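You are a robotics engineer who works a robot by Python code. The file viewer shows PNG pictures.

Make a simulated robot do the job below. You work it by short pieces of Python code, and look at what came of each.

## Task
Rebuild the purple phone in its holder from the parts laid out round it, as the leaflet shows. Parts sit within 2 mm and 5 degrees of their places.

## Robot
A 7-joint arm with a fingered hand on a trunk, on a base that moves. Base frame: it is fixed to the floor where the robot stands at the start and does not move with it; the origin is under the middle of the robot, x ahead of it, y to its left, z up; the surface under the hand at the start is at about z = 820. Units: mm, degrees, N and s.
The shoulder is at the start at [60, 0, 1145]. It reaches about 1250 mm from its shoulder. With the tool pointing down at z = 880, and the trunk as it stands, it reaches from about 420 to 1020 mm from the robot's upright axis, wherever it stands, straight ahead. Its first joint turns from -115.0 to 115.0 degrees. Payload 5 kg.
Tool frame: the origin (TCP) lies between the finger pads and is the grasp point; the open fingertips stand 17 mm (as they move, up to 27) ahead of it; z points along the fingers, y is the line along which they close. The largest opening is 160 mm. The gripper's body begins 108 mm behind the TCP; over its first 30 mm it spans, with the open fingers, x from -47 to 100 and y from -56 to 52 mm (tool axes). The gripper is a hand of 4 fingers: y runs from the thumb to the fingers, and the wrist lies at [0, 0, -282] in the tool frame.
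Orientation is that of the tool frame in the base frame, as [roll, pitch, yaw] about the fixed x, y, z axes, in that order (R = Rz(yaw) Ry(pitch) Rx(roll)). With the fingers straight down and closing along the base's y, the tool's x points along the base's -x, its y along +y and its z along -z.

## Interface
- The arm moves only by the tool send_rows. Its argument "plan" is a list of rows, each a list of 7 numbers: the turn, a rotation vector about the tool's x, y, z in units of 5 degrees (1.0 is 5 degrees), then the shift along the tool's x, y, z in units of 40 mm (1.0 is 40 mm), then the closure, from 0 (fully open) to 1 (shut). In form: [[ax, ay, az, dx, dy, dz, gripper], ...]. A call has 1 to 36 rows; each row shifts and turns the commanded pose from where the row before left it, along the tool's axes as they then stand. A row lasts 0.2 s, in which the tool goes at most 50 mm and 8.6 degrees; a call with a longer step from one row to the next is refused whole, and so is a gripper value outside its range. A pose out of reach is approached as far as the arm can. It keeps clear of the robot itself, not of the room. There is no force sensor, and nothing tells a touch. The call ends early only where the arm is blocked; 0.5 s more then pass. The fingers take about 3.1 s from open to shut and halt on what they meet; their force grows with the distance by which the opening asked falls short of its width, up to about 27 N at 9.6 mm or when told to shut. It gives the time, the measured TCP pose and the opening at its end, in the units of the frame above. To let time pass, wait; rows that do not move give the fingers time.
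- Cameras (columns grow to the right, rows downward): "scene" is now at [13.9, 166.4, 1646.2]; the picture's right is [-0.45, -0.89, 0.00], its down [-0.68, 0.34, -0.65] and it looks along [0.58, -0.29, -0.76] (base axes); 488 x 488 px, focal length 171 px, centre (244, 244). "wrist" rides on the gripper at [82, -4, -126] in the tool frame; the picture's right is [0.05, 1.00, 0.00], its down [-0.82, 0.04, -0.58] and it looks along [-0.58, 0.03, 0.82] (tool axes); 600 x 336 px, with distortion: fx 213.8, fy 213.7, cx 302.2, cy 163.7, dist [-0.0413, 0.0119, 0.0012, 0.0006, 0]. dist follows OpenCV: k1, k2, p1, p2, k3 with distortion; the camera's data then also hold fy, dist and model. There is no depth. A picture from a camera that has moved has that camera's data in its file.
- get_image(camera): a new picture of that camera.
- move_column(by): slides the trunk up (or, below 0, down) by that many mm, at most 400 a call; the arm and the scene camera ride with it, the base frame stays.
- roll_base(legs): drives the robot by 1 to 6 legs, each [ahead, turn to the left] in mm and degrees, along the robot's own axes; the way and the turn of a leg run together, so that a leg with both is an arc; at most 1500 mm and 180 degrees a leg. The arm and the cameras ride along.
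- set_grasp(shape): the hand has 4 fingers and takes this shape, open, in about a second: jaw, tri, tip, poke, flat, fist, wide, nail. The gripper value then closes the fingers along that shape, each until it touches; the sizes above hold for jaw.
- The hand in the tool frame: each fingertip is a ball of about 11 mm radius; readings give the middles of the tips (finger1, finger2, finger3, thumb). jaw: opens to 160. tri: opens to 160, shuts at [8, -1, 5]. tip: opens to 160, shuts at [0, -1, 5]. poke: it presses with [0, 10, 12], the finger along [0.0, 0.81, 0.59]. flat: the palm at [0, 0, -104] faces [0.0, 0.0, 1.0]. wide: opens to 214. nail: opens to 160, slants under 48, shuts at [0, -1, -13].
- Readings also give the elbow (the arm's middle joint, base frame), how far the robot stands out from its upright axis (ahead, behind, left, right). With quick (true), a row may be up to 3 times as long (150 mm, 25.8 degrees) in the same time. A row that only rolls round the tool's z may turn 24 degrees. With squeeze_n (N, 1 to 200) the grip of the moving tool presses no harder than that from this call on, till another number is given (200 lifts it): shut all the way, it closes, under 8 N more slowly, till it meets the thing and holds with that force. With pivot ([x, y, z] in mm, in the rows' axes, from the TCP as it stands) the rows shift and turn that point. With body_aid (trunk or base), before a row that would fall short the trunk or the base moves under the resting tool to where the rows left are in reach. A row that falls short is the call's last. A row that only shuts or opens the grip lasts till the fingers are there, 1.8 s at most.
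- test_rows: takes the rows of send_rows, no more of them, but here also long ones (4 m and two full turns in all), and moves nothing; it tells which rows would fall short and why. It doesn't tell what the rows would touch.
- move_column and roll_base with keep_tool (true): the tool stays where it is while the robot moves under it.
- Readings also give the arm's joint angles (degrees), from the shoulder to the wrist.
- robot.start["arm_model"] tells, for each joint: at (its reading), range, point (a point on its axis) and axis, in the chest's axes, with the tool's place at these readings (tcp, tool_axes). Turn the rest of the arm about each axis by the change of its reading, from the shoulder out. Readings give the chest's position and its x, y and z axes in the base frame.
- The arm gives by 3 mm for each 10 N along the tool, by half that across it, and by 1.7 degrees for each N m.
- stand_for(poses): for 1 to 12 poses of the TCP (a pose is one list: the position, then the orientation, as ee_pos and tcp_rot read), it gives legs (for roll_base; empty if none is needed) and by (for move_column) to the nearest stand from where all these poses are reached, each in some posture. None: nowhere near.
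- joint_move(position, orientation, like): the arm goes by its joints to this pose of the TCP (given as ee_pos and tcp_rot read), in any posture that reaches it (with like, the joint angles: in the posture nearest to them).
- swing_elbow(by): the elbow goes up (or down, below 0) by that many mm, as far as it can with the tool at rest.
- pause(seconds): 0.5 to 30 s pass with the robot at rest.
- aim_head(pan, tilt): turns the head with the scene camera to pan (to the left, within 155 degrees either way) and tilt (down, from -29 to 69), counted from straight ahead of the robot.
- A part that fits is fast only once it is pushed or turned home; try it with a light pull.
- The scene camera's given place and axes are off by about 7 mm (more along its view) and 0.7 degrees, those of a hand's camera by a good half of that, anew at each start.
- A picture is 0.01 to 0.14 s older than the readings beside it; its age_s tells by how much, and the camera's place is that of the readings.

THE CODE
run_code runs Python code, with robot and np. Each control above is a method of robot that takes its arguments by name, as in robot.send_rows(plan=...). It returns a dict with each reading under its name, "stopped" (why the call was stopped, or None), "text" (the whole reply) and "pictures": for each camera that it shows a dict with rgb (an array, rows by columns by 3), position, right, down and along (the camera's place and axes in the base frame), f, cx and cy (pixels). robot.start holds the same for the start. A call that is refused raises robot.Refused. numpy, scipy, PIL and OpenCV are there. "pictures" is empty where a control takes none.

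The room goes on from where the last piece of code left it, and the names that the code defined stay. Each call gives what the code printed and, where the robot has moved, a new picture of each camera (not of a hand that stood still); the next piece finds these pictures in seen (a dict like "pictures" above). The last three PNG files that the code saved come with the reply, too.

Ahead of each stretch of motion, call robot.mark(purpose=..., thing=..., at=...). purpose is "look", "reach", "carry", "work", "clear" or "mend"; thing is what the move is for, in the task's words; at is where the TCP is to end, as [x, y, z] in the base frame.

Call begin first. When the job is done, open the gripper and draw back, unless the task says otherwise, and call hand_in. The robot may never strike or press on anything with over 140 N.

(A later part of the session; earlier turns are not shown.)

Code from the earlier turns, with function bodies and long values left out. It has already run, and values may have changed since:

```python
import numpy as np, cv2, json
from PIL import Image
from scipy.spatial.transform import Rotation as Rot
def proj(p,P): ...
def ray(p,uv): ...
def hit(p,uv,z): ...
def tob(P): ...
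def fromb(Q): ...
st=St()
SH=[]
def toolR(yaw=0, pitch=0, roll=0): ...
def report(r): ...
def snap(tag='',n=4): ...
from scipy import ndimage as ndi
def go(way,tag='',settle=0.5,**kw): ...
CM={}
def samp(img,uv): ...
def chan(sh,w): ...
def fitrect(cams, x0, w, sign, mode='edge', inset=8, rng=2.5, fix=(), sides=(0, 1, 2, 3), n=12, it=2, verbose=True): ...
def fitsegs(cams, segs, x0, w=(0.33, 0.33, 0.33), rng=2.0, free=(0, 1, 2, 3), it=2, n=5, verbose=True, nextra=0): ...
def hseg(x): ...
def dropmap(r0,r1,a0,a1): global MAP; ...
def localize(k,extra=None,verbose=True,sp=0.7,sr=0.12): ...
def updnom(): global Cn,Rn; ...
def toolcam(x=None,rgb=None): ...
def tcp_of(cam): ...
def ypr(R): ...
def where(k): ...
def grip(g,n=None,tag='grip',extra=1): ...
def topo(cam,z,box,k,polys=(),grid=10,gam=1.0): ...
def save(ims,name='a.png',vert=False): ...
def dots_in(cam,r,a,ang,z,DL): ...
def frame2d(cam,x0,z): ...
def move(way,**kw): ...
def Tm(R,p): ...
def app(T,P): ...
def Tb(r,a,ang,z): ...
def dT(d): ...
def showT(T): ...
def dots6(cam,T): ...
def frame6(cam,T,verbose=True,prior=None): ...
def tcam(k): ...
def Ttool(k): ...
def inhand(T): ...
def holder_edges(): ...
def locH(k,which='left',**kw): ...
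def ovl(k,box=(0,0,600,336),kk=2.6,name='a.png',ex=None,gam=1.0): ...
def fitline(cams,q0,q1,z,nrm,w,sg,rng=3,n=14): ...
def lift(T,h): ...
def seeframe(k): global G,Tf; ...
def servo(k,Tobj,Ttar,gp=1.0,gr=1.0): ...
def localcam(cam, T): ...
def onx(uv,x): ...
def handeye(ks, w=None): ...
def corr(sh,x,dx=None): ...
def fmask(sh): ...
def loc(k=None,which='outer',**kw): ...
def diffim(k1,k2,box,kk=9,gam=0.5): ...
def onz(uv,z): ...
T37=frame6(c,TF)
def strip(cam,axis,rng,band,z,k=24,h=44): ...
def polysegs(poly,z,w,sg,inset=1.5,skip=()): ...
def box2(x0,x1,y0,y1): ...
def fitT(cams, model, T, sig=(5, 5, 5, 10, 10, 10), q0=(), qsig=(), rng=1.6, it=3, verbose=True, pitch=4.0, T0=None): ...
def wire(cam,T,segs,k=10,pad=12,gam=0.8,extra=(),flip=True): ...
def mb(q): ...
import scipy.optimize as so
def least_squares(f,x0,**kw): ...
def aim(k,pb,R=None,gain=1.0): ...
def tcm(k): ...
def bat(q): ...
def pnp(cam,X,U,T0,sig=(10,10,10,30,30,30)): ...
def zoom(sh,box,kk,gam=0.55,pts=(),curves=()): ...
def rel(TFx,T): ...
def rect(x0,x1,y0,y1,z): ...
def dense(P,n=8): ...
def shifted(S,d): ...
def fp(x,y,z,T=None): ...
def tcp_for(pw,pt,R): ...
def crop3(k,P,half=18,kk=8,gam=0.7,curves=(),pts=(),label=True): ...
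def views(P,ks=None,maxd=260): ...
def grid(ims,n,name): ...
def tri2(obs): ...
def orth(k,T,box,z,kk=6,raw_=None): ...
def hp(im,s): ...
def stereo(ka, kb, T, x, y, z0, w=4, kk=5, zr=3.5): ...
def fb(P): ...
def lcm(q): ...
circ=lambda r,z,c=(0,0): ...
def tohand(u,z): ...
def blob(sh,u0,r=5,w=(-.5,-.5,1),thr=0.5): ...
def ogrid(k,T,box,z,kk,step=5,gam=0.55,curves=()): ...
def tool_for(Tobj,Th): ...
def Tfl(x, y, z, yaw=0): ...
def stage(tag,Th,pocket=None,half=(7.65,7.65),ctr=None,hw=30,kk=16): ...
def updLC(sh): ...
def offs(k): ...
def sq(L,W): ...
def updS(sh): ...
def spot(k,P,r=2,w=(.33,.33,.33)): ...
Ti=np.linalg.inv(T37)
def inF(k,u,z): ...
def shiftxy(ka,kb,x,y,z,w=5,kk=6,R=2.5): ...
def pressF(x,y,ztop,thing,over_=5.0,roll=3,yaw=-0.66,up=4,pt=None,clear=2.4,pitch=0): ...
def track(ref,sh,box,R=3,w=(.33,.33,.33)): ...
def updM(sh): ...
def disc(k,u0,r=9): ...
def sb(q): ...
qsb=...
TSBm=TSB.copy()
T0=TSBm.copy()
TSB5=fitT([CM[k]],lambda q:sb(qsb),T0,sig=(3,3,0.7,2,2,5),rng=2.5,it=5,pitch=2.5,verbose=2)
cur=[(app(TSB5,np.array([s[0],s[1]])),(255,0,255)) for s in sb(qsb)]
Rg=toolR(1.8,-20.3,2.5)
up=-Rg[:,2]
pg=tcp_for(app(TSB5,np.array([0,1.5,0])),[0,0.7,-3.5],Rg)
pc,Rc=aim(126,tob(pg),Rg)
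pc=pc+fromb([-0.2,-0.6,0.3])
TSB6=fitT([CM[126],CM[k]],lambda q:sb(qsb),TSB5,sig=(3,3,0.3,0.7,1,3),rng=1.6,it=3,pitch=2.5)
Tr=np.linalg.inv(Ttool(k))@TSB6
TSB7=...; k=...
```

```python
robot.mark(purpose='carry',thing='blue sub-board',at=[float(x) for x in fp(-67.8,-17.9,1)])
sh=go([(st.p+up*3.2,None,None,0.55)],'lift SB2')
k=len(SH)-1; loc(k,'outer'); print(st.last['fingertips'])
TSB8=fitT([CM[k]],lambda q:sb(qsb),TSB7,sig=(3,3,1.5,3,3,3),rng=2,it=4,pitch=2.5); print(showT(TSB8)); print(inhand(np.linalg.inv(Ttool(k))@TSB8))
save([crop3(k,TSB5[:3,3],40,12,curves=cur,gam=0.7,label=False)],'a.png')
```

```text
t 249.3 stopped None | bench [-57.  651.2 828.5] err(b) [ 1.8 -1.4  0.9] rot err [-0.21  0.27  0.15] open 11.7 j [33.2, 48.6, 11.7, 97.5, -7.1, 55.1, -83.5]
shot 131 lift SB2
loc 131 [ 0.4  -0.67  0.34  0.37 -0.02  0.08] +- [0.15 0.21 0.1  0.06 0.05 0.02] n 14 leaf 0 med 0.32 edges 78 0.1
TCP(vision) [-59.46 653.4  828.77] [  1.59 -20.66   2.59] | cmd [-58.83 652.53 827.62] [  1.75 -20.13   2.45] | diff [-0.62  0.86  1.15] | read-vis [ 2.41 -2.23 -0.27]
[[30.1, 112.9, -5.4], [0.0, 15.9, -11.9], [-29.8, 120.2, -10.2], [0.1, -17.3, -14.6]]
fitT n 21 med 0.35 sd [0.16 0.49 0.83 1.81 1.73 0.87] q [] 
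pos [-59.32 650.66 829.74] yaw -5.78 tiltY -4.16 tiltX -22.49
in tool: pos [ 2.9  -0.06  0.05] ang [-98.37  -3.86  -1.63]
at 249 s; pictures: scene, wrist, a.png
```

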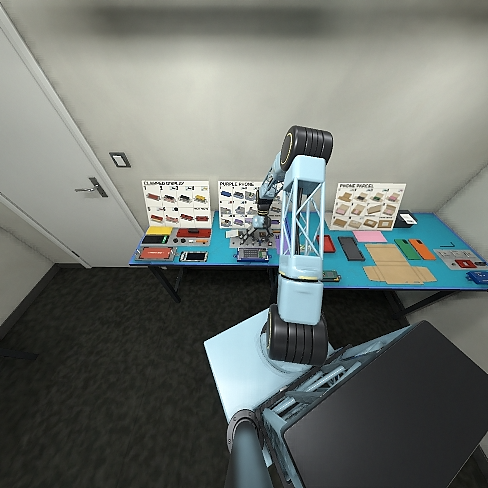

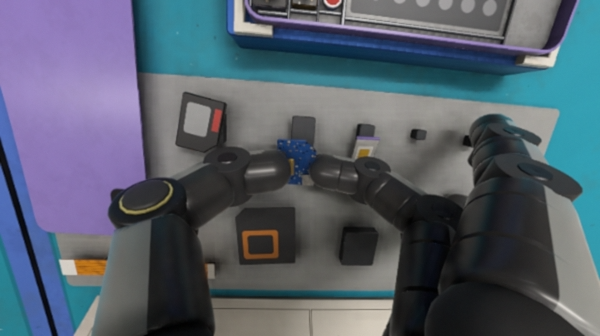

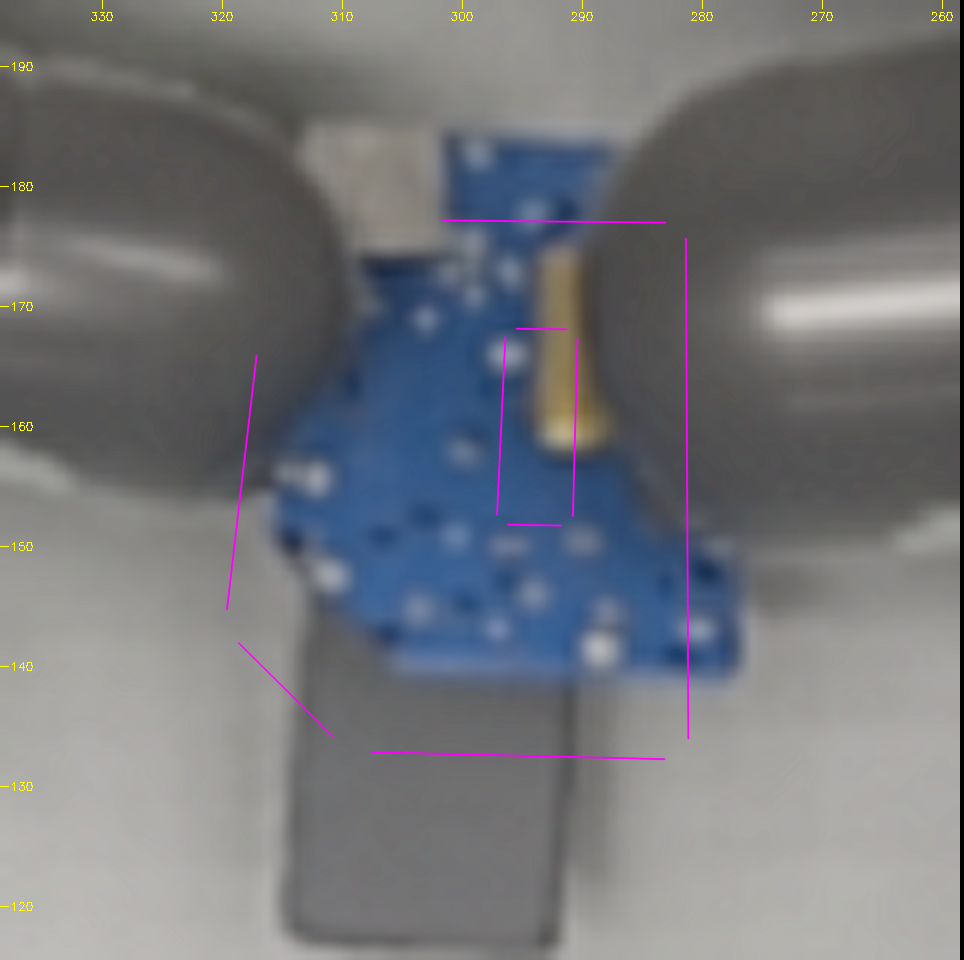

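```python
def onplane(k,T,u,z):
    c=CM[k]; Ti_=np.linalg.inv(T); v=ray(c,np.array(u,float).reshape(-1,2))@Ti_[:3,:3].T; C_=app(Ti_,c['position']); return C_+v*((z-C_[2])/v[:,2])[:,None]
U0=[(294.7,137),(286.3,139),(317.3,143),(318,151),(301,161.7),(302.5,178),(305.5,153.3),(295.5,146),(300,141.5),(310,140),(298.3,173)]
U1=[(288.7,141.3),(280.5,143),(311,147.7),(312.2,155.7),(296.2,166),(298.7,182.7),(300,157.8),(290,150.3),(294,146),(303.7,144.7),(294,177.7)]
def refine(k,u,r=1):
    im=ndi.gaussian_filter(SH[k]['rgb'][...,0].astype(float),0.5); P=cv2.resize(im[int(u[1])-4:int(u[1])+5,int(u[0])-4:int(u[0])+5],None,fx=10,fy=10,interpolation=cv2.INTER_CUBIC)
    yy,xx=np.mgrid[:90,:90]; xx=(xx+.5)/10-.5+int(u[0])-4; yy=(yy+.5)/10-.5+int(u[1])-4; P=np.where((xx-u[0])**2+(yy-u[1])**2<r*r,P,-1); j=np.unravel_index(P.argmax(),P.shape); return xx[j],yy[j]
U0r=[refine(127,u) for u in U0]; U1r=[refine(131,u) for u in U1]
XD=onplane(127,TSB6,U0r,0.6)
TSB8=pnp(CM[131],XD,U1r,TSB7,sig=(10,10,3,10,10,10)); print(showT(TSB8)); print(inhand(np.linalg.inv(Ttool(131))@TSB8))
print([tob(p).round(1).tolist() for p in app(TSB8,rect(-12.2,12.2,-17.7,17.7,0))])
cur2=[(app(TSB8,np.array([s[0],s[1]])),(255,0,255)) for s in sb(qsb)]
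save([crop3(131,TSB5[:3,3],40,12,curves=cur2,gam=0.6,label=False)],'a.png')
```

```text
pnp res 0.37
pos [-57.9  656.75 828.53] yaw 2.16 tiltY 7.32 tiltX -16.65
in tool: pos [-3.18 -1.6  -1.02] ang [-86.89   4.06   4.02]
[[-68.7, 639.4, 835.1], [-44.5, 640.3, 832.0], [-47.1, 674.1, 821.9], [-71.3, 673.2, 825.1]]
at 249 s; pictures: a.png
```

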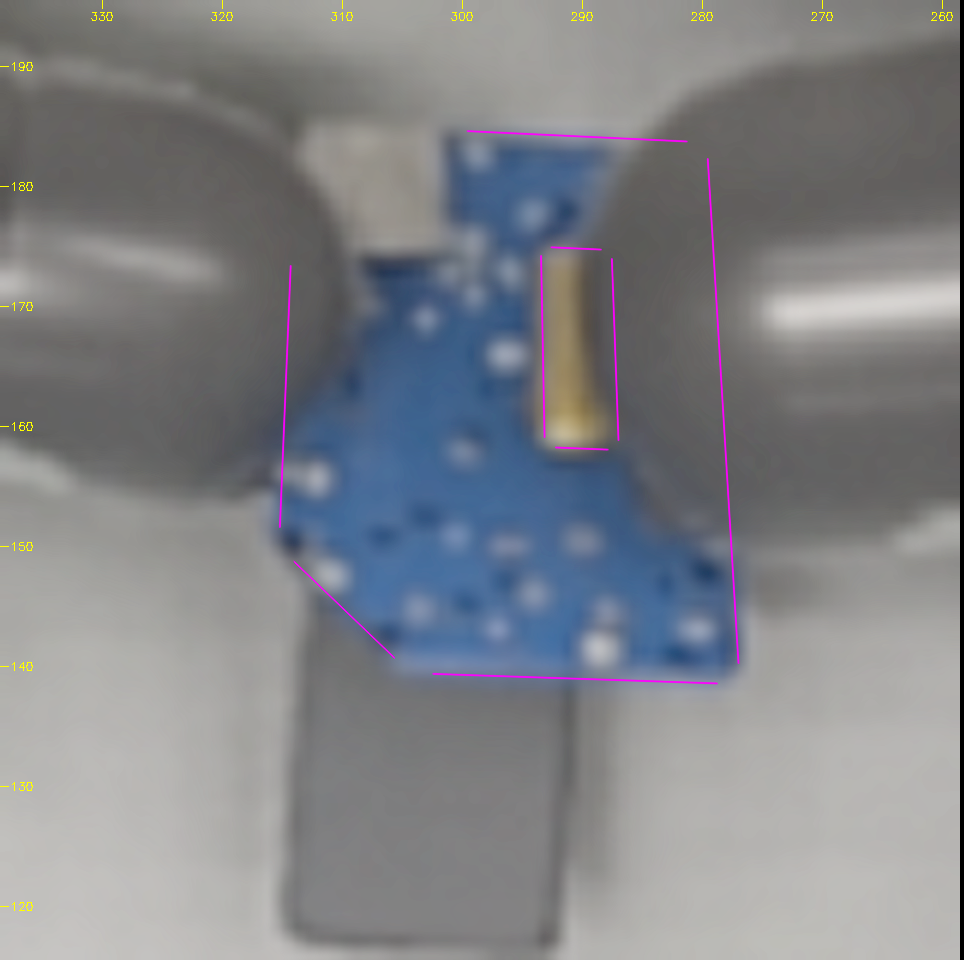

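```python
robot.mark(purpose='mend',thing='blue sub-board',at=[float(x) for x in st.p])
Rg=toolR(2,-17.5,2.5); up=-Rg[:,2]
p=st.p.copy()
sh=go([(p,None,0.90,2),(p,None,0.84,2),(p,None,0.80,2),(p,None,0.80,2),(p+fromb([1.5,3,0.5]),Rg,0.80,2,2)],'SB reopen2',settle=0.6)
k=len(SH)-1; loc(k,'outer'); print(st.last['fingertips'])
T0=Tb(-57.9,656.7,2,828.2)@Tm(Rot.from_euler('x',-17,degrees=True).as_matrix(),[0,0,0])
TSB9=fitT([CM[k]],lambda q:sb(qsb),T0,sig=(5,5,0.7,2,2,8),rng=3,it=6,pitch=2.5,verbose=2); print(showT(TSB9)); print(inhand(np.linalg.inv(Ttool(k))@TSB9))
cur=[(app(TSB9,np.array([s[0],s[1]])),(255,0,255)) for s in sb(qsb)]
save([crop3(k,TSB9[:3,3],45,10,curves=cur,gam=0.7,label=False)],'a.png')
```

```text
t 252.5 stopped None | bench [-56.9 654.2 828.4] err(b) [ 0.5 -1.4  0.3] rot err [ 0.23  0.2  -0.09] open 32.8 j [33.1, 47.6, 11.6, 99.1, -7.7, 52.0, -83.5]
shot 132 SB reopen2
loc 132 [0.88 0.81 0.27 0.25 0.   0.1 ] +- [0.15 0.21 0.1  0.06 0.05 0.02] n 14 leaf 0 med 0.28 edges 81 0.07
TCP(vision) [-59.12 656.13 828.29] [  2.02 -18.     2.45] | cmd [-57.33 655.53 828.12] [  2.  -17.5   2.5] | diff [-1.78  0.6   0.17] | read-vis [ 2.26 -1.97  0.11]
[[29.6, 124.7, -13.4], [-0.2, 26.4, -11.5], [-30.1, 125.5, -14.5], [0.5, -28.2, -12.9]]
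fitT n 40 med 0.65 sd [0.07 0.32 0.54 0.6  1.2  0.42] q [] [(0, 0, 0.0), (0, 1, -0.2), (0, 2, -0.2), (0, 3, -0.8), (0, 4, -1.4), (0, 5, 0.5), (0, 6, 0.0), (0, 7, 0.2), (0, 8, -1.7)]
pos [-57.29 655.04 827.65] yaw 8.46 tiltY 6.47 tiltX -18.01
in tool: pos [ 0.91 -1.82  0.89] ang [-81.9    1.74  -0.43]
at 253 s; pictures: scene, wrist, a.png
```

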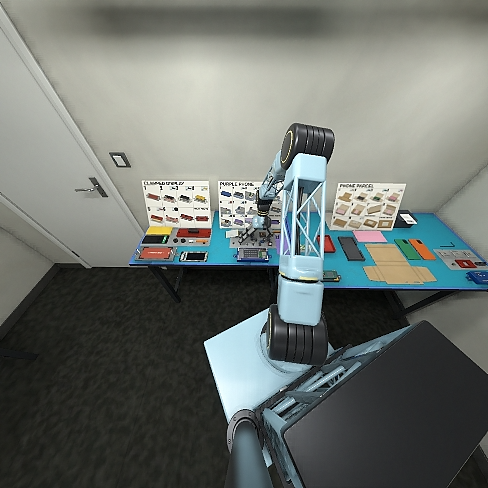

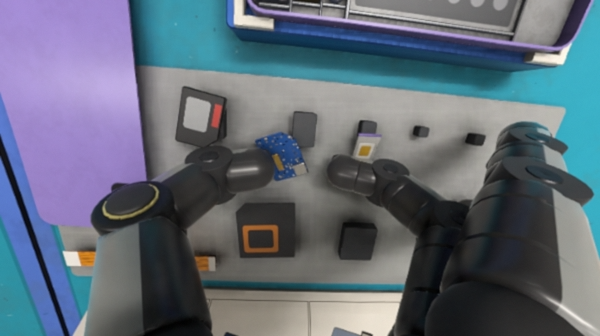

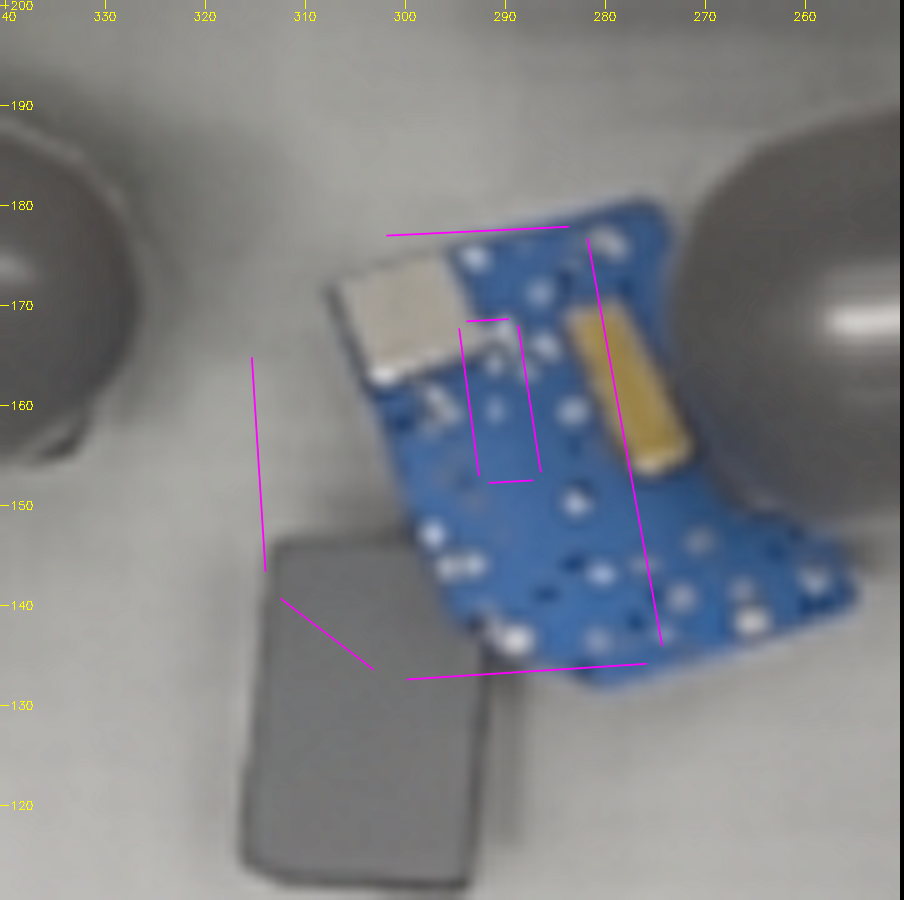

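```python
U2=[(265.3,138.3),(259,142.5),(289,136.5),(293,144),(283.3,159.3),(293.2,174.8),(283,150.2),(270.5,146.3),(272.3,140.7),(280.7,136.3),(286.5,171.3)]
U2r=[refine(132,u) for u in U2]
T0=Tb(-48,654,22,828)@Tm(Rot.from_euler('x',-15,degrees=True).as_matrix(),[0,0,0])
TSB9=pnp(CM[132],XD,U2r,T0,sig=(10,10,5,20,20,20)); print(showT(TSB9)); print(inhand(np.linalg.inv(Ttool(132))@TSB9))
print([tob(p).round(1).tolist() for p in app(TSB9,rect(-12.2,12.2,-17.7,17.7,0))])
TSB9b=fitT([CM[132]],lambda q:sb(qsb),TSB9,sig=(5,5,3,10,10,8),rng=1.5,it=4,pitch=2.5); print(showT(TSB9b))
print([tob(p).round(1).tolist() for p in app(TSB9b,rect(-12.2,12.2,-17.7,17.7,0))])
print('tips',[tob(p).round(1).tolist() for p in app(Ttool(132),np.array(st.last['fingertips'],float))])
print('stand',[tob(p).round(1).tolist() for p in hit(CM[132],[(313.5,146.5),(316.5,114),(293.7,112.3),(291.5,136)],830.4)])
cur2=[(app(TSB9,np.array([s[0],s[1]])),(255,0,255)) for s in sb(qsb)]
save([crop3(132,TSB9[:3,3],36,14,curves=cur2,gam=0.55,label=False)],'a.png')
```

```text
pnp res 0.37
pos [-47.91 655.48 827.67] yaw 22.88 tiltY 8.95 tiltX -13.64
in tool: pos [  0.81 -11.21   0.44] ang [-67.5   -0.01   2.22]
[[-51.7, 635.2, 833.7], [-29.5, 644.6, 829.9], [-44.1, 675.8, 821.6], [-66.3, 666.4, 825.4]]
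fitT n 27 med 0.13 sd [0.28 0.48 0.95 0.81 1.63 0.63] q [] 
pos [-48.08 655.19 829.38] yaw 21.12 tiltY 8.79 tiltX -16.00
[[-52.5, 635.2, 836.1], [-30.0, 643.9, 832.3], [-43.7, 675.1, 822.7], [-66.1, 666.4, 826.4]]
tips [[-182.3, 629.4, 855.2], [-85.1, 659.3, 840.2], [-185.0, 686.5, 837.9], [-30.5, 660.3, 839.6]]
stand [[-67.9, 646.8, 830.4], [-67.9, 626.0, 830.4], [-53.6, 626.0, 830.4], [-53.2, 640.8, 830.4]]
at 253 s; pictures: a.png
```

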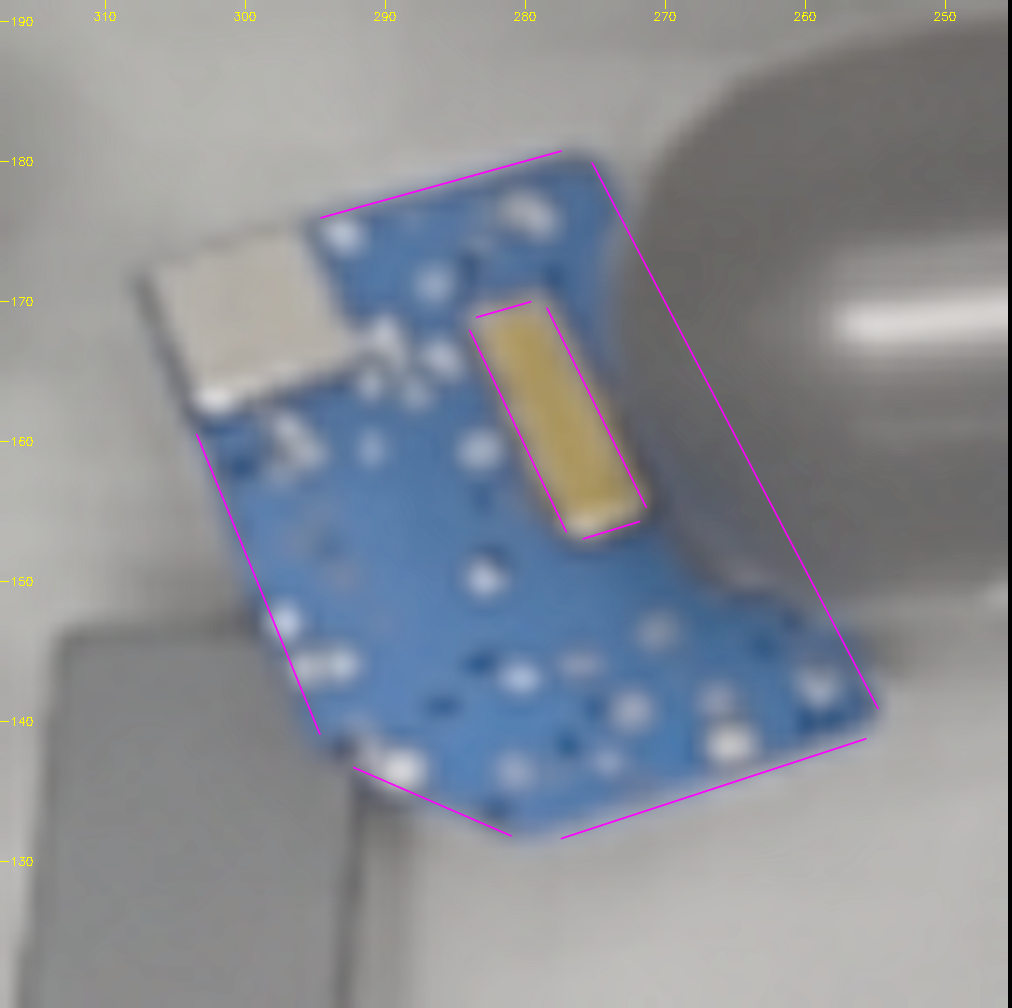

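```python
sh=go([(st.p+fromb([0,0,4.5]),toolR(2,-15,2.5),None,1.5,1.0)],'SB free',settle=0.5)
k=len(SH)-1; loc(k,'outer'); print(st.last['fingertips'])
cur2=[(app(TSB9,np.array([s[0],s[1]])),(255,0,255)) for s in sb(qsb)]
save([crop3(k,TSB9[:3,3],36,14,curves=cur2,gam=0.55,label=False)],'a.png')
```

```text
t 254.1 stopped None | bench [-57.3 653.6 830.9] err(b) [ 0.1 -1.9 -1.7] rot err [-0.15  0.21 -0.18] open 32.2 j [33.6, 46.0, 11.9, 101.4, -7.6, 48.8, -83.8]
shot 133 SB free
loc 133 [-0.54  0.34  0.49  0.32 -0.04  0.16] +- [0.15 0.21 0.11 0.06 0.05 0.02] n 14 leaf 0 med 0.33 edges 82 0.07
TCP(vision) [-59.03 654.79 832.19] [  2.14 -15.55   2.82] | cmd [-57.33 655.53 832.62] [  2.  -15.    2.5] | diff [-1.7  -0.74 -0.43] | read-vis [ 1.77 -1.17 -1.29]
[[29.6, 124.7, -13.4], [-0.2, 26.4, -11.5], [-30.1, 125.5, -14.5], [0.1, -29.8, -14.5]]
at 254 s; pictures: scene, wrist, a.png
```

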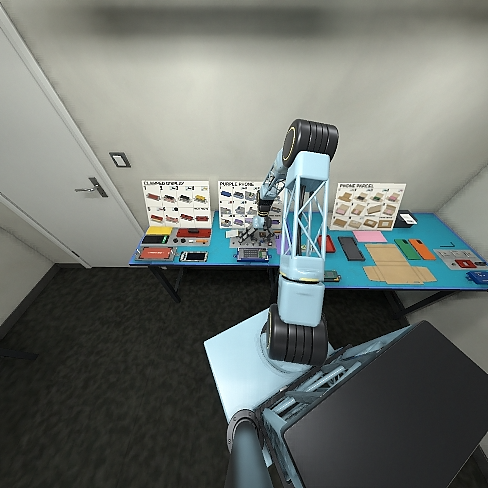

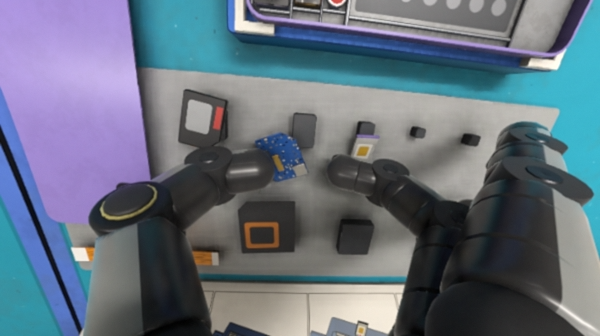

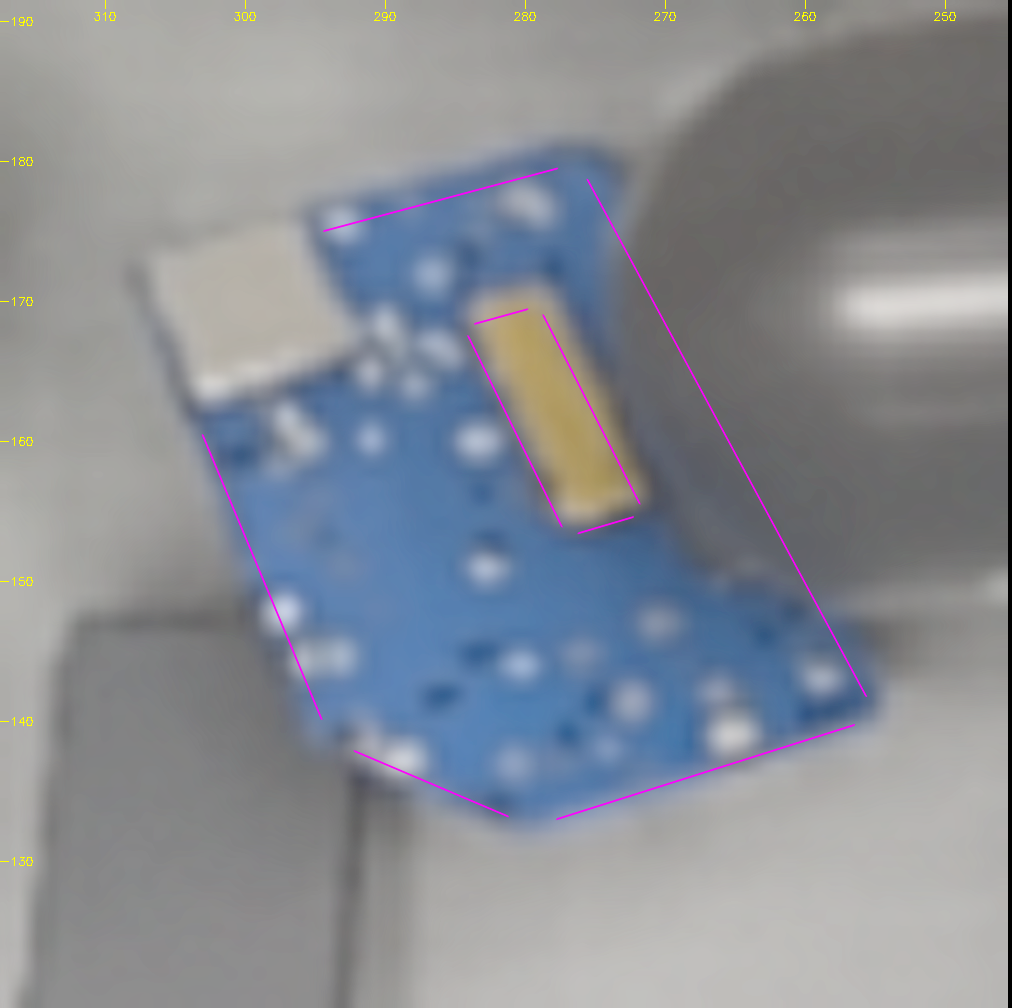

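```python
def mktex(k,T,pts):
    u=proj(CM[k],app(T,pts)); return dict(pts=pts,k=k,T=T,u=u)
def feat(rgb,s0,s1=3.0):
    g=np.log(rgb.astype(float)+10); return ndi.gaussian_filter(g,(s0,s0,0))-ndi.gaussian_filter(g,(s1,s1,0))
def samp3(F,u): return np.stack([ndi.map_coordinates(F[...,c],[u[:,1],u[:,0]],order=1,mode='nearest') for c in range(3)],1)
def tfit(tex,cams,T,sig=(5,5,5,10,10,10),levels=(1.6,0.9,0.5),verbose=True,excl=None):
    T0=T; d=np.zeros(6)
    for s in levels:
        ref=samp3(feat(SH[tex['k']]['rgb'],s,s*2+2),tex['u']); Fs=[feat(c['rgb'],s,s*2+2) for c in cams]; vis=[]
        for c in cams:
            u=proj(c,app(T0@dT(d),tex['pts'])); ok=(u[:,0]>2)&(u[:,0]<597)&(u[:,1]>2)&(u[:,1]<333)
            if c.get('mask') is not None: ok&=~c['mask'][np.clip(u[:,1].astype(int),0,335),np.clip(u[:,0].astype(int),0,599)]
            if excl is not None: ok&=~excl(u)
            vis.append(ok)
        def f(d,parts=False):
            o=[]
            for c,F,ok in zip(cams,Fs,vis):
                v=samp3(F,proj(c,app(T0@dT(d),tex['pts'][ok]))); r_=ref[ok]; v=v-v.mean(0); r_=r_-r_.mean(0)
                v=v/v.std(); r_=r_/r_.std(); o.append((v-r_).ravel())
            e=np.concatenate(o)
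            if parts: return 1-np.mean(e**2)/2
            e=np.sign(e)*np.sqrt(2*np.log1p(e**2/2))
            return np.r_[e*0.5,d/np.array(sig)]
        o=least_squares(f,d,diff_step=None,x_scale=[.1,.1,.2,.5,.5,.3],max_nfev=40); d=o.x
    if verbose: print('tfit n',[int(v.sum()) for v in vis],'ncc',round(f(d,True),3),'sd',np.sqrt(np.diag(np.linalg.inv(o.jac.T@o.jac))).round(2))
    return T0@dT(d)
gx,gy=np.meshgrid(np.arange(-11,11.1,0.7),np.arange(-16.3,16.4,0.7)); pts=np.c_[gx.ravel(),gy.ravel(),np.full(gx.size,0.5)]
keep=(pts[:,0]+pts[:,1]>-21.0)&~((pts[:,0]<-2.5)&(pts[:,1]>7.5))
pts=pts[keep]; gold=(pts[:,0]>1.5)&(pts[:,0]<6.6)&(pts[:,1]>-5)&(pts[:,1]<9.3); pts[gold,2]=1.28
texB=mktex(127,TSB6,pts)
print(showT(tfit(texB,[CM[126]],TSB6)),'|',showT(TSB6))
for kk,T0 in ((130,TSB7),(131,TSB8),(132,TSB9),(133,Ttool(133)@np.linalg.inv(Ttool(132))@TSB9)):
    c=dict(CM[kk]); c['rgb']=SH[kk]['rgb']; c['mask']=SH[kk]['mask']; T_=tfit(texB,[c],T0); print(kk,showT(T_),inhand(np.linalg.inv(Ttool(kk))@T_))
ThB=np.linalg.inv(Ttool(133))@T_
```

```text
Traceback (most recent call last):
  File "code165", line 31, in <module>
    print(showT(tfit(texB,[CM[126]],TSB6)),'|',showT(TSB6))
                ~~~~^^^^^^^^^^^^^^^^^^^^^
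  File "code165", line 12, in tfit
    if c.get('mask') is not None: ok&=~c['mask'][np.clip(u[:,1].astype(int),0,335),np.clip(u[:,0].astype(int),0,599)]
                                  ^^^^^^^^^^^^^^^^^^^^^^^^^^^^^^^^^^^^^^^^^^^^^^^^^^^^^^^^^^^^^^^^^^^^^^^^^^^^^^^^^^^
numpy._core._exceptions._UFuncOutputCastingError: Cannot cast ufunc 'bitwise_and' output from dtype('uint8') to dtype('bool') with casting rule 'same_kind'
at 254 s; pictures: none, as the robot has not moved
```

```python
def cam_(k,mask=True):
    c=dict(CM[k]); c['rgb']=SH[k]['rgb']; c['mask']=(SH[k]['mask']>0) if mask and SH[k].get('mask') is not None else None; return c
print(showT(tfit(texB,[cam_(126)],TSB6)),'|',showT(TSB6))
for kk,T0 in ((130,TSB7),(131,TSB8),(132,TSB9),(133,Ttool(133)@np.linalg.inv(Ttool(132))@TSB9)):
    T_=tfit(texB,[cam_(kk)],T0); print(kk,showT(T_),inhand(np.linalg.inv(Ttool(kk))@T_))
ThB=np.linalg.inv(Ttool(133))@T_
print([tob(p).round(1).tolist() for p in app(T_,rect(-12.2,12.2,-17.7,17.7,0))])
Image.fromarray(np.where(SH[133]['mask'][...,None]>0,SH[133]['rgb']//2,SH[133]['rgb'])[120:200,240:340]).resize((800,640)).save('a.png')
```

```text
Traceback (most recent call last):
  File "code166", line 3, in <module>
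    print(showT(tfit(texB,[cam_(126)],TSB6)),'|',showT(TSB6))
                ~~~~^^^^^^^^^^^^^^^^^^^^^^^
  File "code165", line 24, in tfit
    o=least_squares(f,d,diff_step=None,x_scale=[.1,.1,.2,.5,.5,.3],max_nfev=40); d=o.x
  File "code59", line 4, in least_squares
    x0=np.array(x0,float); o=so.least_squares(lambda y:f(x0+y),np.zeros(len(x0)),diff_step=None,**kw); o.x=o.x+x0; return o
                             ~~~~~~~~~~~~~~~~^^^^^^^^^^^^^^^^^^^^^^^^^^^^^^^^^^^^^^^^^^^^^^^^^^^^^^^^
TypeError: scipy.optimize._lsq.least_squares.least_squares() got multiple values for keyword argument 'diff_step'
at 254 s; pictures: none, as the robot has not moved
```

```python
def tfit(tex,cams,T,sig=(5,5,5,10,10,10),levels=(1.6,0.9,0.5),verbose=True,excl=None):
    T0=T; d=np.zeros(6)
    for s in levels:
        ref=samp3(feat(SH[tex['k']]['rgb'],s,s*2+2),tex['u']); Fs=[feat(c['rgb'],s,s*2+2) for c in cams]; vis=[]
        for c in cams:
            u=proj(c,app(T0@dT(d),tex['pts'])); ok=(u[:,0]>2)&(u[:,0]<597)&(u[:,1]>2)&(u[:,1]<333)
            if c.get('mask') is not None: ok&=~(c['mask']>0)[np.clip(u[:,1].astype(int),0,335),np.clip(u[:,0].astype(int),0,599)]
            if excl is not None: ok&=~excl(u)
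            vis.append(ok)
        def f(d,parts=False):
            o=[]
            for c,F,ok in zip(cams,Fs,vis):
                v=samp3(F,proj(c,app(T0@dT(d),tex['pts'][ok]))); r_=ref[ok]; v=v-v.mean(0); r_=r_-r_.mean(0)
                v=v/v.std(); r_=r_/r_.std(); o.append((v-r_).ravel())
            e=np.concatenate(o)
            if parts: return 1-np.mean(e**2)/2
            e=np.sign(e)*np.sqrt(2*np.log1p(e**2/2))
            return np.r_[e*0.5,d/np.array(sig)]
        stp=np.array([.05,.05,.08,.3,.3,.2])
        def jac(d): return np.stack([(f(d+np.eye(6)[i]*stp[i])-f(d-np.eye(6)[i]*stp[i]))/(2*stp[i]) for i in range(6)],1)
        o=so.least_squares(f,d,jac=jac,x_scale=stp,max_nfev=25); d=o.x
    if verbose: print('tfit n',[int(v.sum()) for v in vis],'ncc',round(f(d,True),3),'sd',np.sqrt(np.diag(np.linalg.inv(o.jac.T@o.jac))).round(2))
    return T0@dT(d)
print(showT(tfit(texB,[cam_(126)],TSB6)),'|',showT(TSB6))
for kk,T0 in ((130,TSB7),(131,TSB8),(132,TSB9),(133,Ttool(133)@np.linalg.inv(Ttool(132))@TSB9)):
    T_=tfit(texB,[cam_(kk)],T0); print(kk,showT(T_),inhand(np.linalg.inv(Ttool(kk))@T_))
ThB=np.linalg.inv(Ttool(133))@T_
print([tob(p).round(1).tolist() for p in app(T_,rect(-12.2,12.2,-17.7,17.7,0))])
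Image.fromarray(np.where(SH[133]['mask'][...,None]>0,SH[133]['rgb']//2,SH[133]['rgb'])[120:200,240:340]).resize((800,640)).save('a.png')
```

```text
tfit n [1264] ncc 0.959 sd [0.05 0.48 0.77 0.69 0.76 0.23]
pos [-59.91 651.84 828.64] yaw 2.03 tiltY -0.39 tiltX -20.83 | pos [-59.92 651.83 829.26] yaw 1.92 tiltY 0.20 tiltX -21.12
tfit n [991] ncc 0.963 sd [0.05 0.54 0.81 0.74 0.91 0.27]
130 pos [-60.33 651.97 828.99] yaw 1.54 tiltY 1.58 tiltX -20.01 in tool: pos [ 0.98  0.12 -2.64] ang [-89.59  -1.32   0.61]
tfit n [699] ncc 0.942 sd [0.12 0.63 1.04 0.94 1.19 0.31]
131 pos [-57.92 656.55 828.87] yaw 2.40 tiltY 6.81 tiltX -17.99 in tool: pos [-2.87 -1.57 -1.26] ang [-86.84   3.49   2.65]
tfit n [1037] ncc 0.942 sd [0.23 0.37 0.7  0.72 0.84 0.31]
132 pos [-47.84 655.55 827.56] yaw 23.03 tiltY 8.31 tiltX -14.06 in tool: pos [  0.71 -11.28   0.52] ang [-67.54  -0.67   1.77]
tfit n [1160] ncc 0.925 sd [0.21 0.33 0.63 0.68 0.83 0.29]
133 pos [-47.83 654.53 832.06] yaw 23.61 tiltY 7.69 tiltX -11.52 in tool: pos [  0.63 -11.19  -0.25] ang [-67.34  -0.79   1.85]
[[-51.5, 634.0, 837.2], [-29.4, 643.7, 833.9], [-44.1, 675.1, 826.9], [-66.3, 665.4, 830.2]]
at 254 s; pictures: a.png
```

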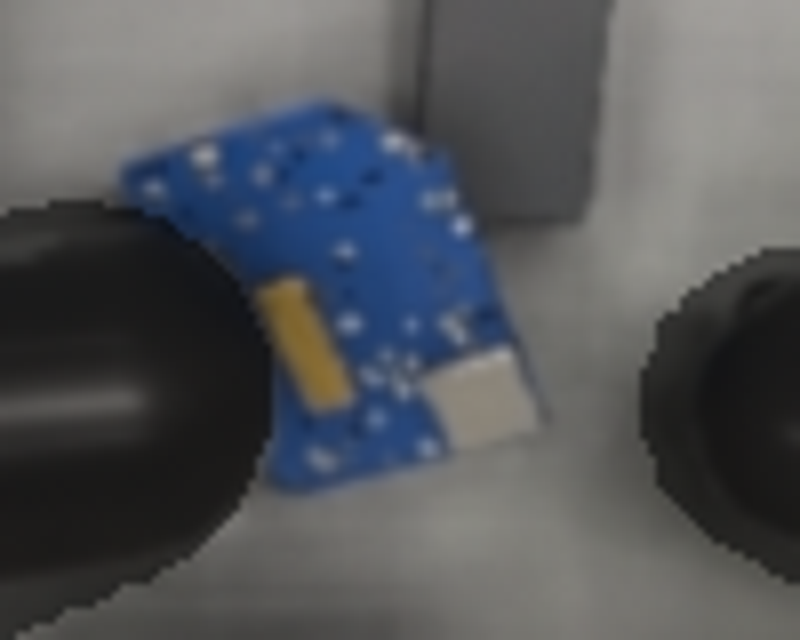

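```python
ThB[2,3]-=0.4; ThB[0,3]+=0.28
robot.mark(purpose='carry',thing='blue sub-board',at=[float(x) for x in tool_for(Tfl(-67.7,-17.9,-3),ThB)[:3,3]])
Tt=tool_for(Tfl(-67.5,-17.9,7),ThB); Rt=Tt[:3,:3]; print(tob(Tt[:3,3]),Rot.from_matrix(toolR(0,0,0).T@Rt).as_rotvec()*57.3)
offc=fromb([1.3,-0.3,0.3])
sh=go([(st.p+fromb([0,0,10]),toolR(2,-9,4),None,3.5,2.2),(fromb([-66,645,868]),toolR(-1,-1,5),None,7,2.2)],'SB up',settle=0)
k=len(SH)-1; loc(k,'outer'); T_=tfit(texB,[cam_(k)],Ttool(k)@ThB); print(inhand(np.linalg.inv(Ttool(k))@T_))
save([crop3(k,T_[:3,3],36,12,gam=0.6,label=False)],'a.png')
```

```text
[-187.61798257  532.65360336  862.5994117 ] [-0.42588511  1.98380997 23.37665786]
t 256.2 stopped None | bench [-64.7 643.7 867.7] err(b) [ 1.3 -1.3 -0.3] rot err [ 0.3  -0.2  -0.02] open 33.0 j [35.9, 36.3, 13.3, 114.4, -6.0, 30.8, -82.4]
shot 134 SB up
loc 134 [-0.19  0.5  -0.58  0.25  0.11  0.21] +- [0.19 0.2  0.11 0.05 0.05 0.02] n 22 leaf 8 med 0.44 edges 104 0.14
TCP(vision) [-66.21 644.73 868.19] [-1.09 -1.02  4.87] | cmd [-66. 645. 868.] [-1. -1.  5.] | diff [-0.21 -0.27  0.19] | read-vis [ 1.51 -1.08 -0.49]
tfit n [1172] ncc 0.886 sd [0.21 0.35 0.65 0.71 0.85 0.31]
in tool: pos [  0.45 -11.01   0.01] ang [-67.34  -0.5    1.82]
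at 256 s; pictures: scene, wrist, a.png
```

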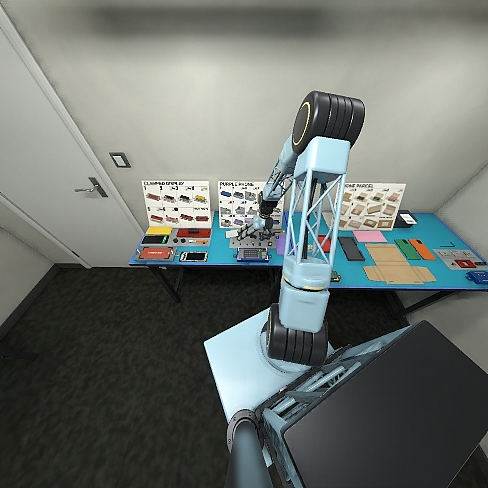

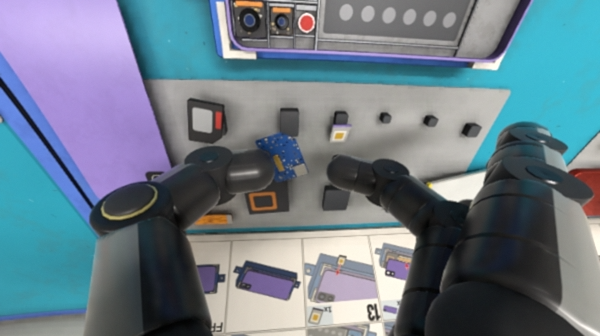

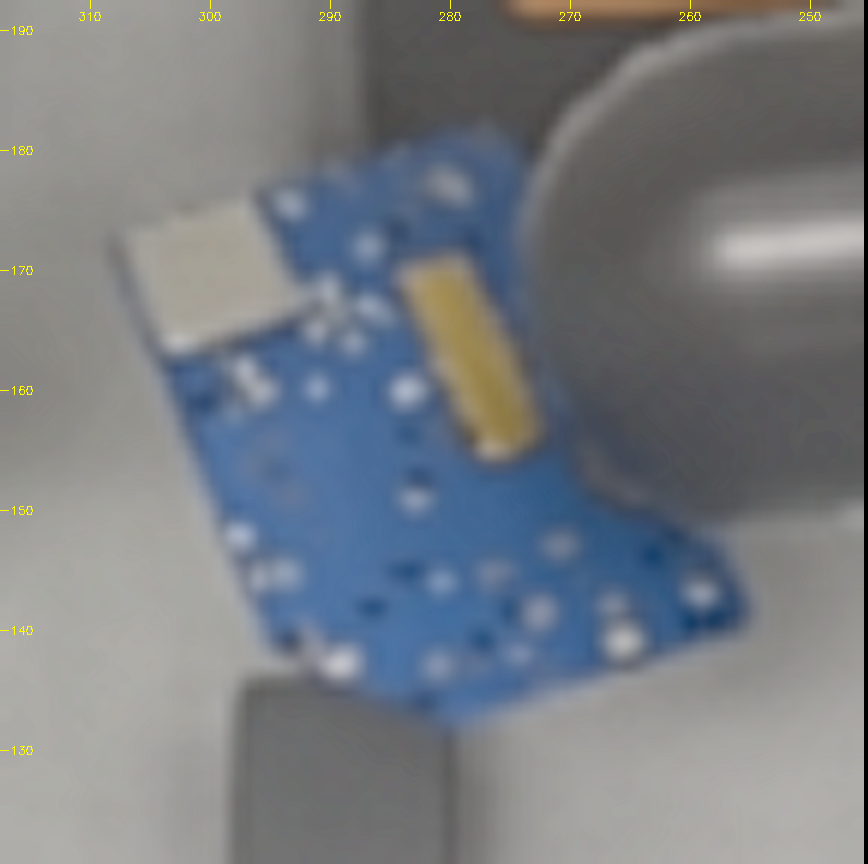

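```python
sh=go([(fromb([-85,625,872]),toolR(-4,0,4),None,10),(fromb([-178,543,872]),Rt,None,18,3.5),(Tt[:3,3]+offc+fromb([2,2,4]),None,None,7),(Tt[:3,3]+offc,None,None,3)],'SB hover2')
def sbstage(hw=40,kk=12):
    global ThB
    k=len(SH)-1; loc(k,'outer'); T_=tfit(texB,[cam_(k)],Ttool(k)@ThB,sig=(5,5,0.15,5,5,10)); print(inhand(np.linalg.inv(Ttool(k))@T_)); print(rel(T37,T_))
    print('corners',app(Ti@T_,rect(-12.1,12.1,-17.6,17.6,0)).round(1).tolist()); print('tips',app(Ti@Ttool(k),np.array(st.last['fingertips'],float)).round(1).tolist())
    pk=[(app(T_,rect(-12.1,12.1,-17.6,17.6,0)),(255,0,255)),(app(T37,rect(-80.6,-55,-36.3,0.5,-4.5)),(255,255,0))]
    save([crop3(k,fp(-67,-17,0),hw,kk,curves=pk,gam=0.6,label=False)],'a.png'); return k,T_
k,T_=sbstage()
```

```text
t 259.7 stopped None | bench [-184.8  531.4  862.1] err(b) [ 1.5 -1.  -0.8] rot err [ 0.22  0.09 -0.08] open 32.8 j [11.0, 30.8, 2.4, 126.2, 0.0, 24.8, -49.2]
shot 135 SB hover2
loc 135 [-0.12  0.41  0.36  0.11  0.08  0.15] +- [0.14 0.12 0.09 0.03 0.03 0.02] n 23 leaf 1 med 0.29 edges 220 0.07
TCP(vision) [-187.15  533.31  862.93] [-23.27  -2.26  -0.03] | cmd [-186.32  532.35  862.9 ] [-23.38  -2.01   0.02] | diff [-0.83  0.96  0.03] | read-vis [ 2.34 -1.95 -0.83]
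tfit n [1163] ncc 0.905 sd [0.06 0.09 0.15 0.5  0.82 0.28]
in tool: pos [  1.03 -11.22  -0.64] ang [-67.44  -0.29   1.5 ]
in frame: [-67.04 -17.34   7.34] ang [-0.01  0.43 -0.71]
corners [[-79.1, -34.9, 7.7], [-54.9, -34.9, 7.5], [-54.9, 0.3, 7.0], [-79.1, 0.3, 7.2]]
tips [[-203.4, 8.9, 20.8], [-101.2, -1.4, 18.0], [-181.2, 64.4, 19.5], [-49.4, -23.1, 21.2]]
at 260 s; pictures: scene, wrist, a.png
```

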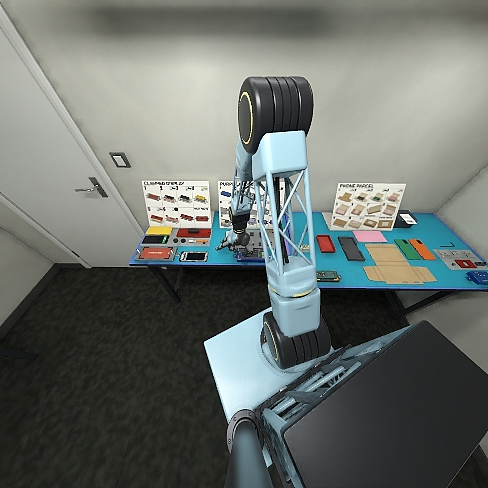

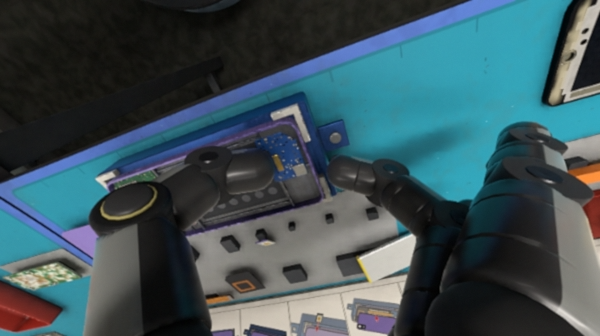

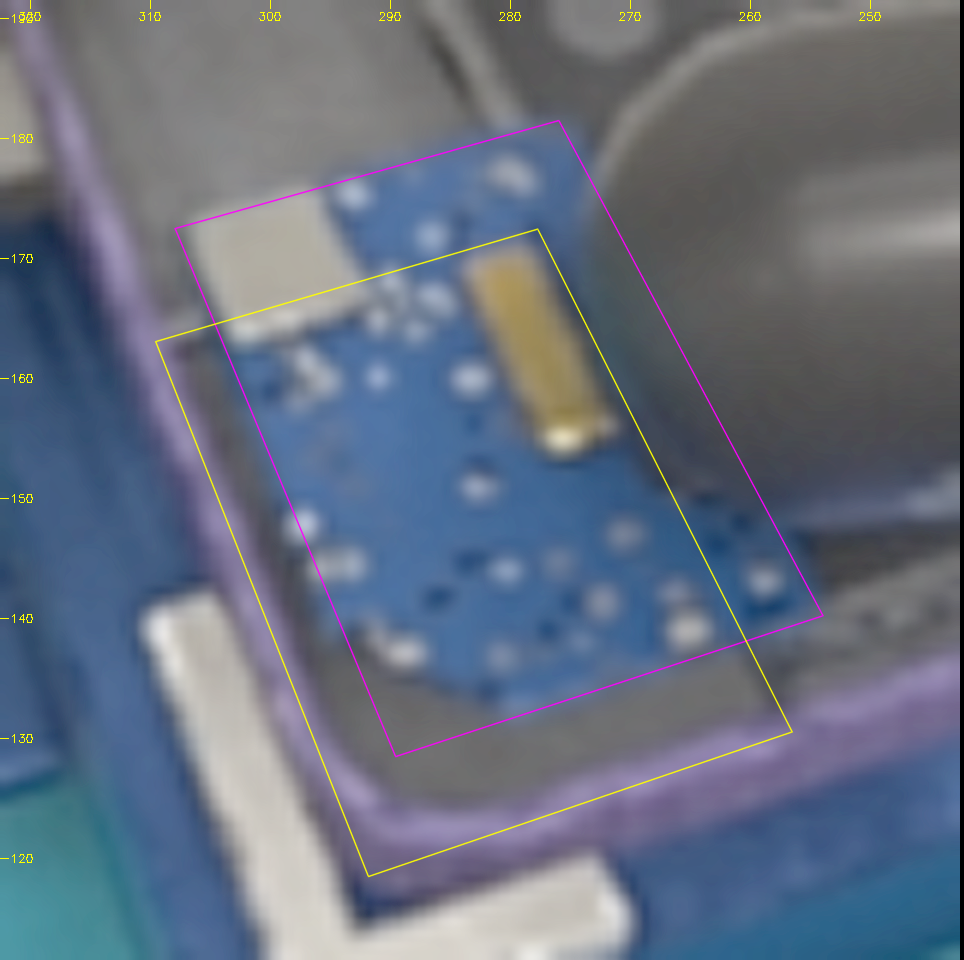

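```python
Ttar=Tfl(-67.6,-17.7,-2.6)@Tm(Rot.from_euler('y',-2.5,degrees=True).as_matrix(),[0,0,0])
pc,Rc=servo(k,T_,Ttar)
sh=go([(pc+fromb([0,0,4.5]),Rc,None,2.8,2),(pc,None,None,1.6)],'SB low')
k,T_=sbstage()
```

```text
t 261.8 stopped None | bench [-185.8  531.   853.3] err(b) [ 1.  -1.1  0.8] rot err [-0.06  0.01 -0.01] open 32.6 j [6.0, 31.9, -1.3, 126.3, -2.6, 23.7, -44.9]
shot 136 SB low
loc 136 [-0.34  0.4   0.01  0.13  0.04  0.13] +- [0.15 0.19 0.17 0.04 0.04 0.02] n 15 leaf 1 med 0.3 edges 204 0.08
TCP(vision) [-187.94  532.44  853.2 ] [-23.4   -0.3   -2.43] | cmd [-186.85  532.02  852.48] [-23.41  -0.29  -2.56] | diff [-1.09  0.42  0.72] | read-vis [ 2.1  -1.48  0.1 ]
tfit n [1098] ncc 0.911 sd [0.06 0.09 0.15 0.48 0.81 0.27]
in tool: pos [  1.68 -11.53  -0.59] ang [-67.56  -2.19  -0.16]
in frame: [-67.83 -18.98  -1.99] ang [-0.17 -4.44 -1.48]
corners [[-80.0, -36.5, -2.5], [-55.9, -36.6, -0.6], [-55.7, -1.4, -1.5], [-79.8, -1.4, -3.4]]
tips [[-204.7, 8.0, 4.9], [-102.5, -2.4, 7.2], [-182.4, 63.4, 5.6], [-51.2, -24.0, 11.1]]
at 262 s; pictures: scene, wrist, a.png
```

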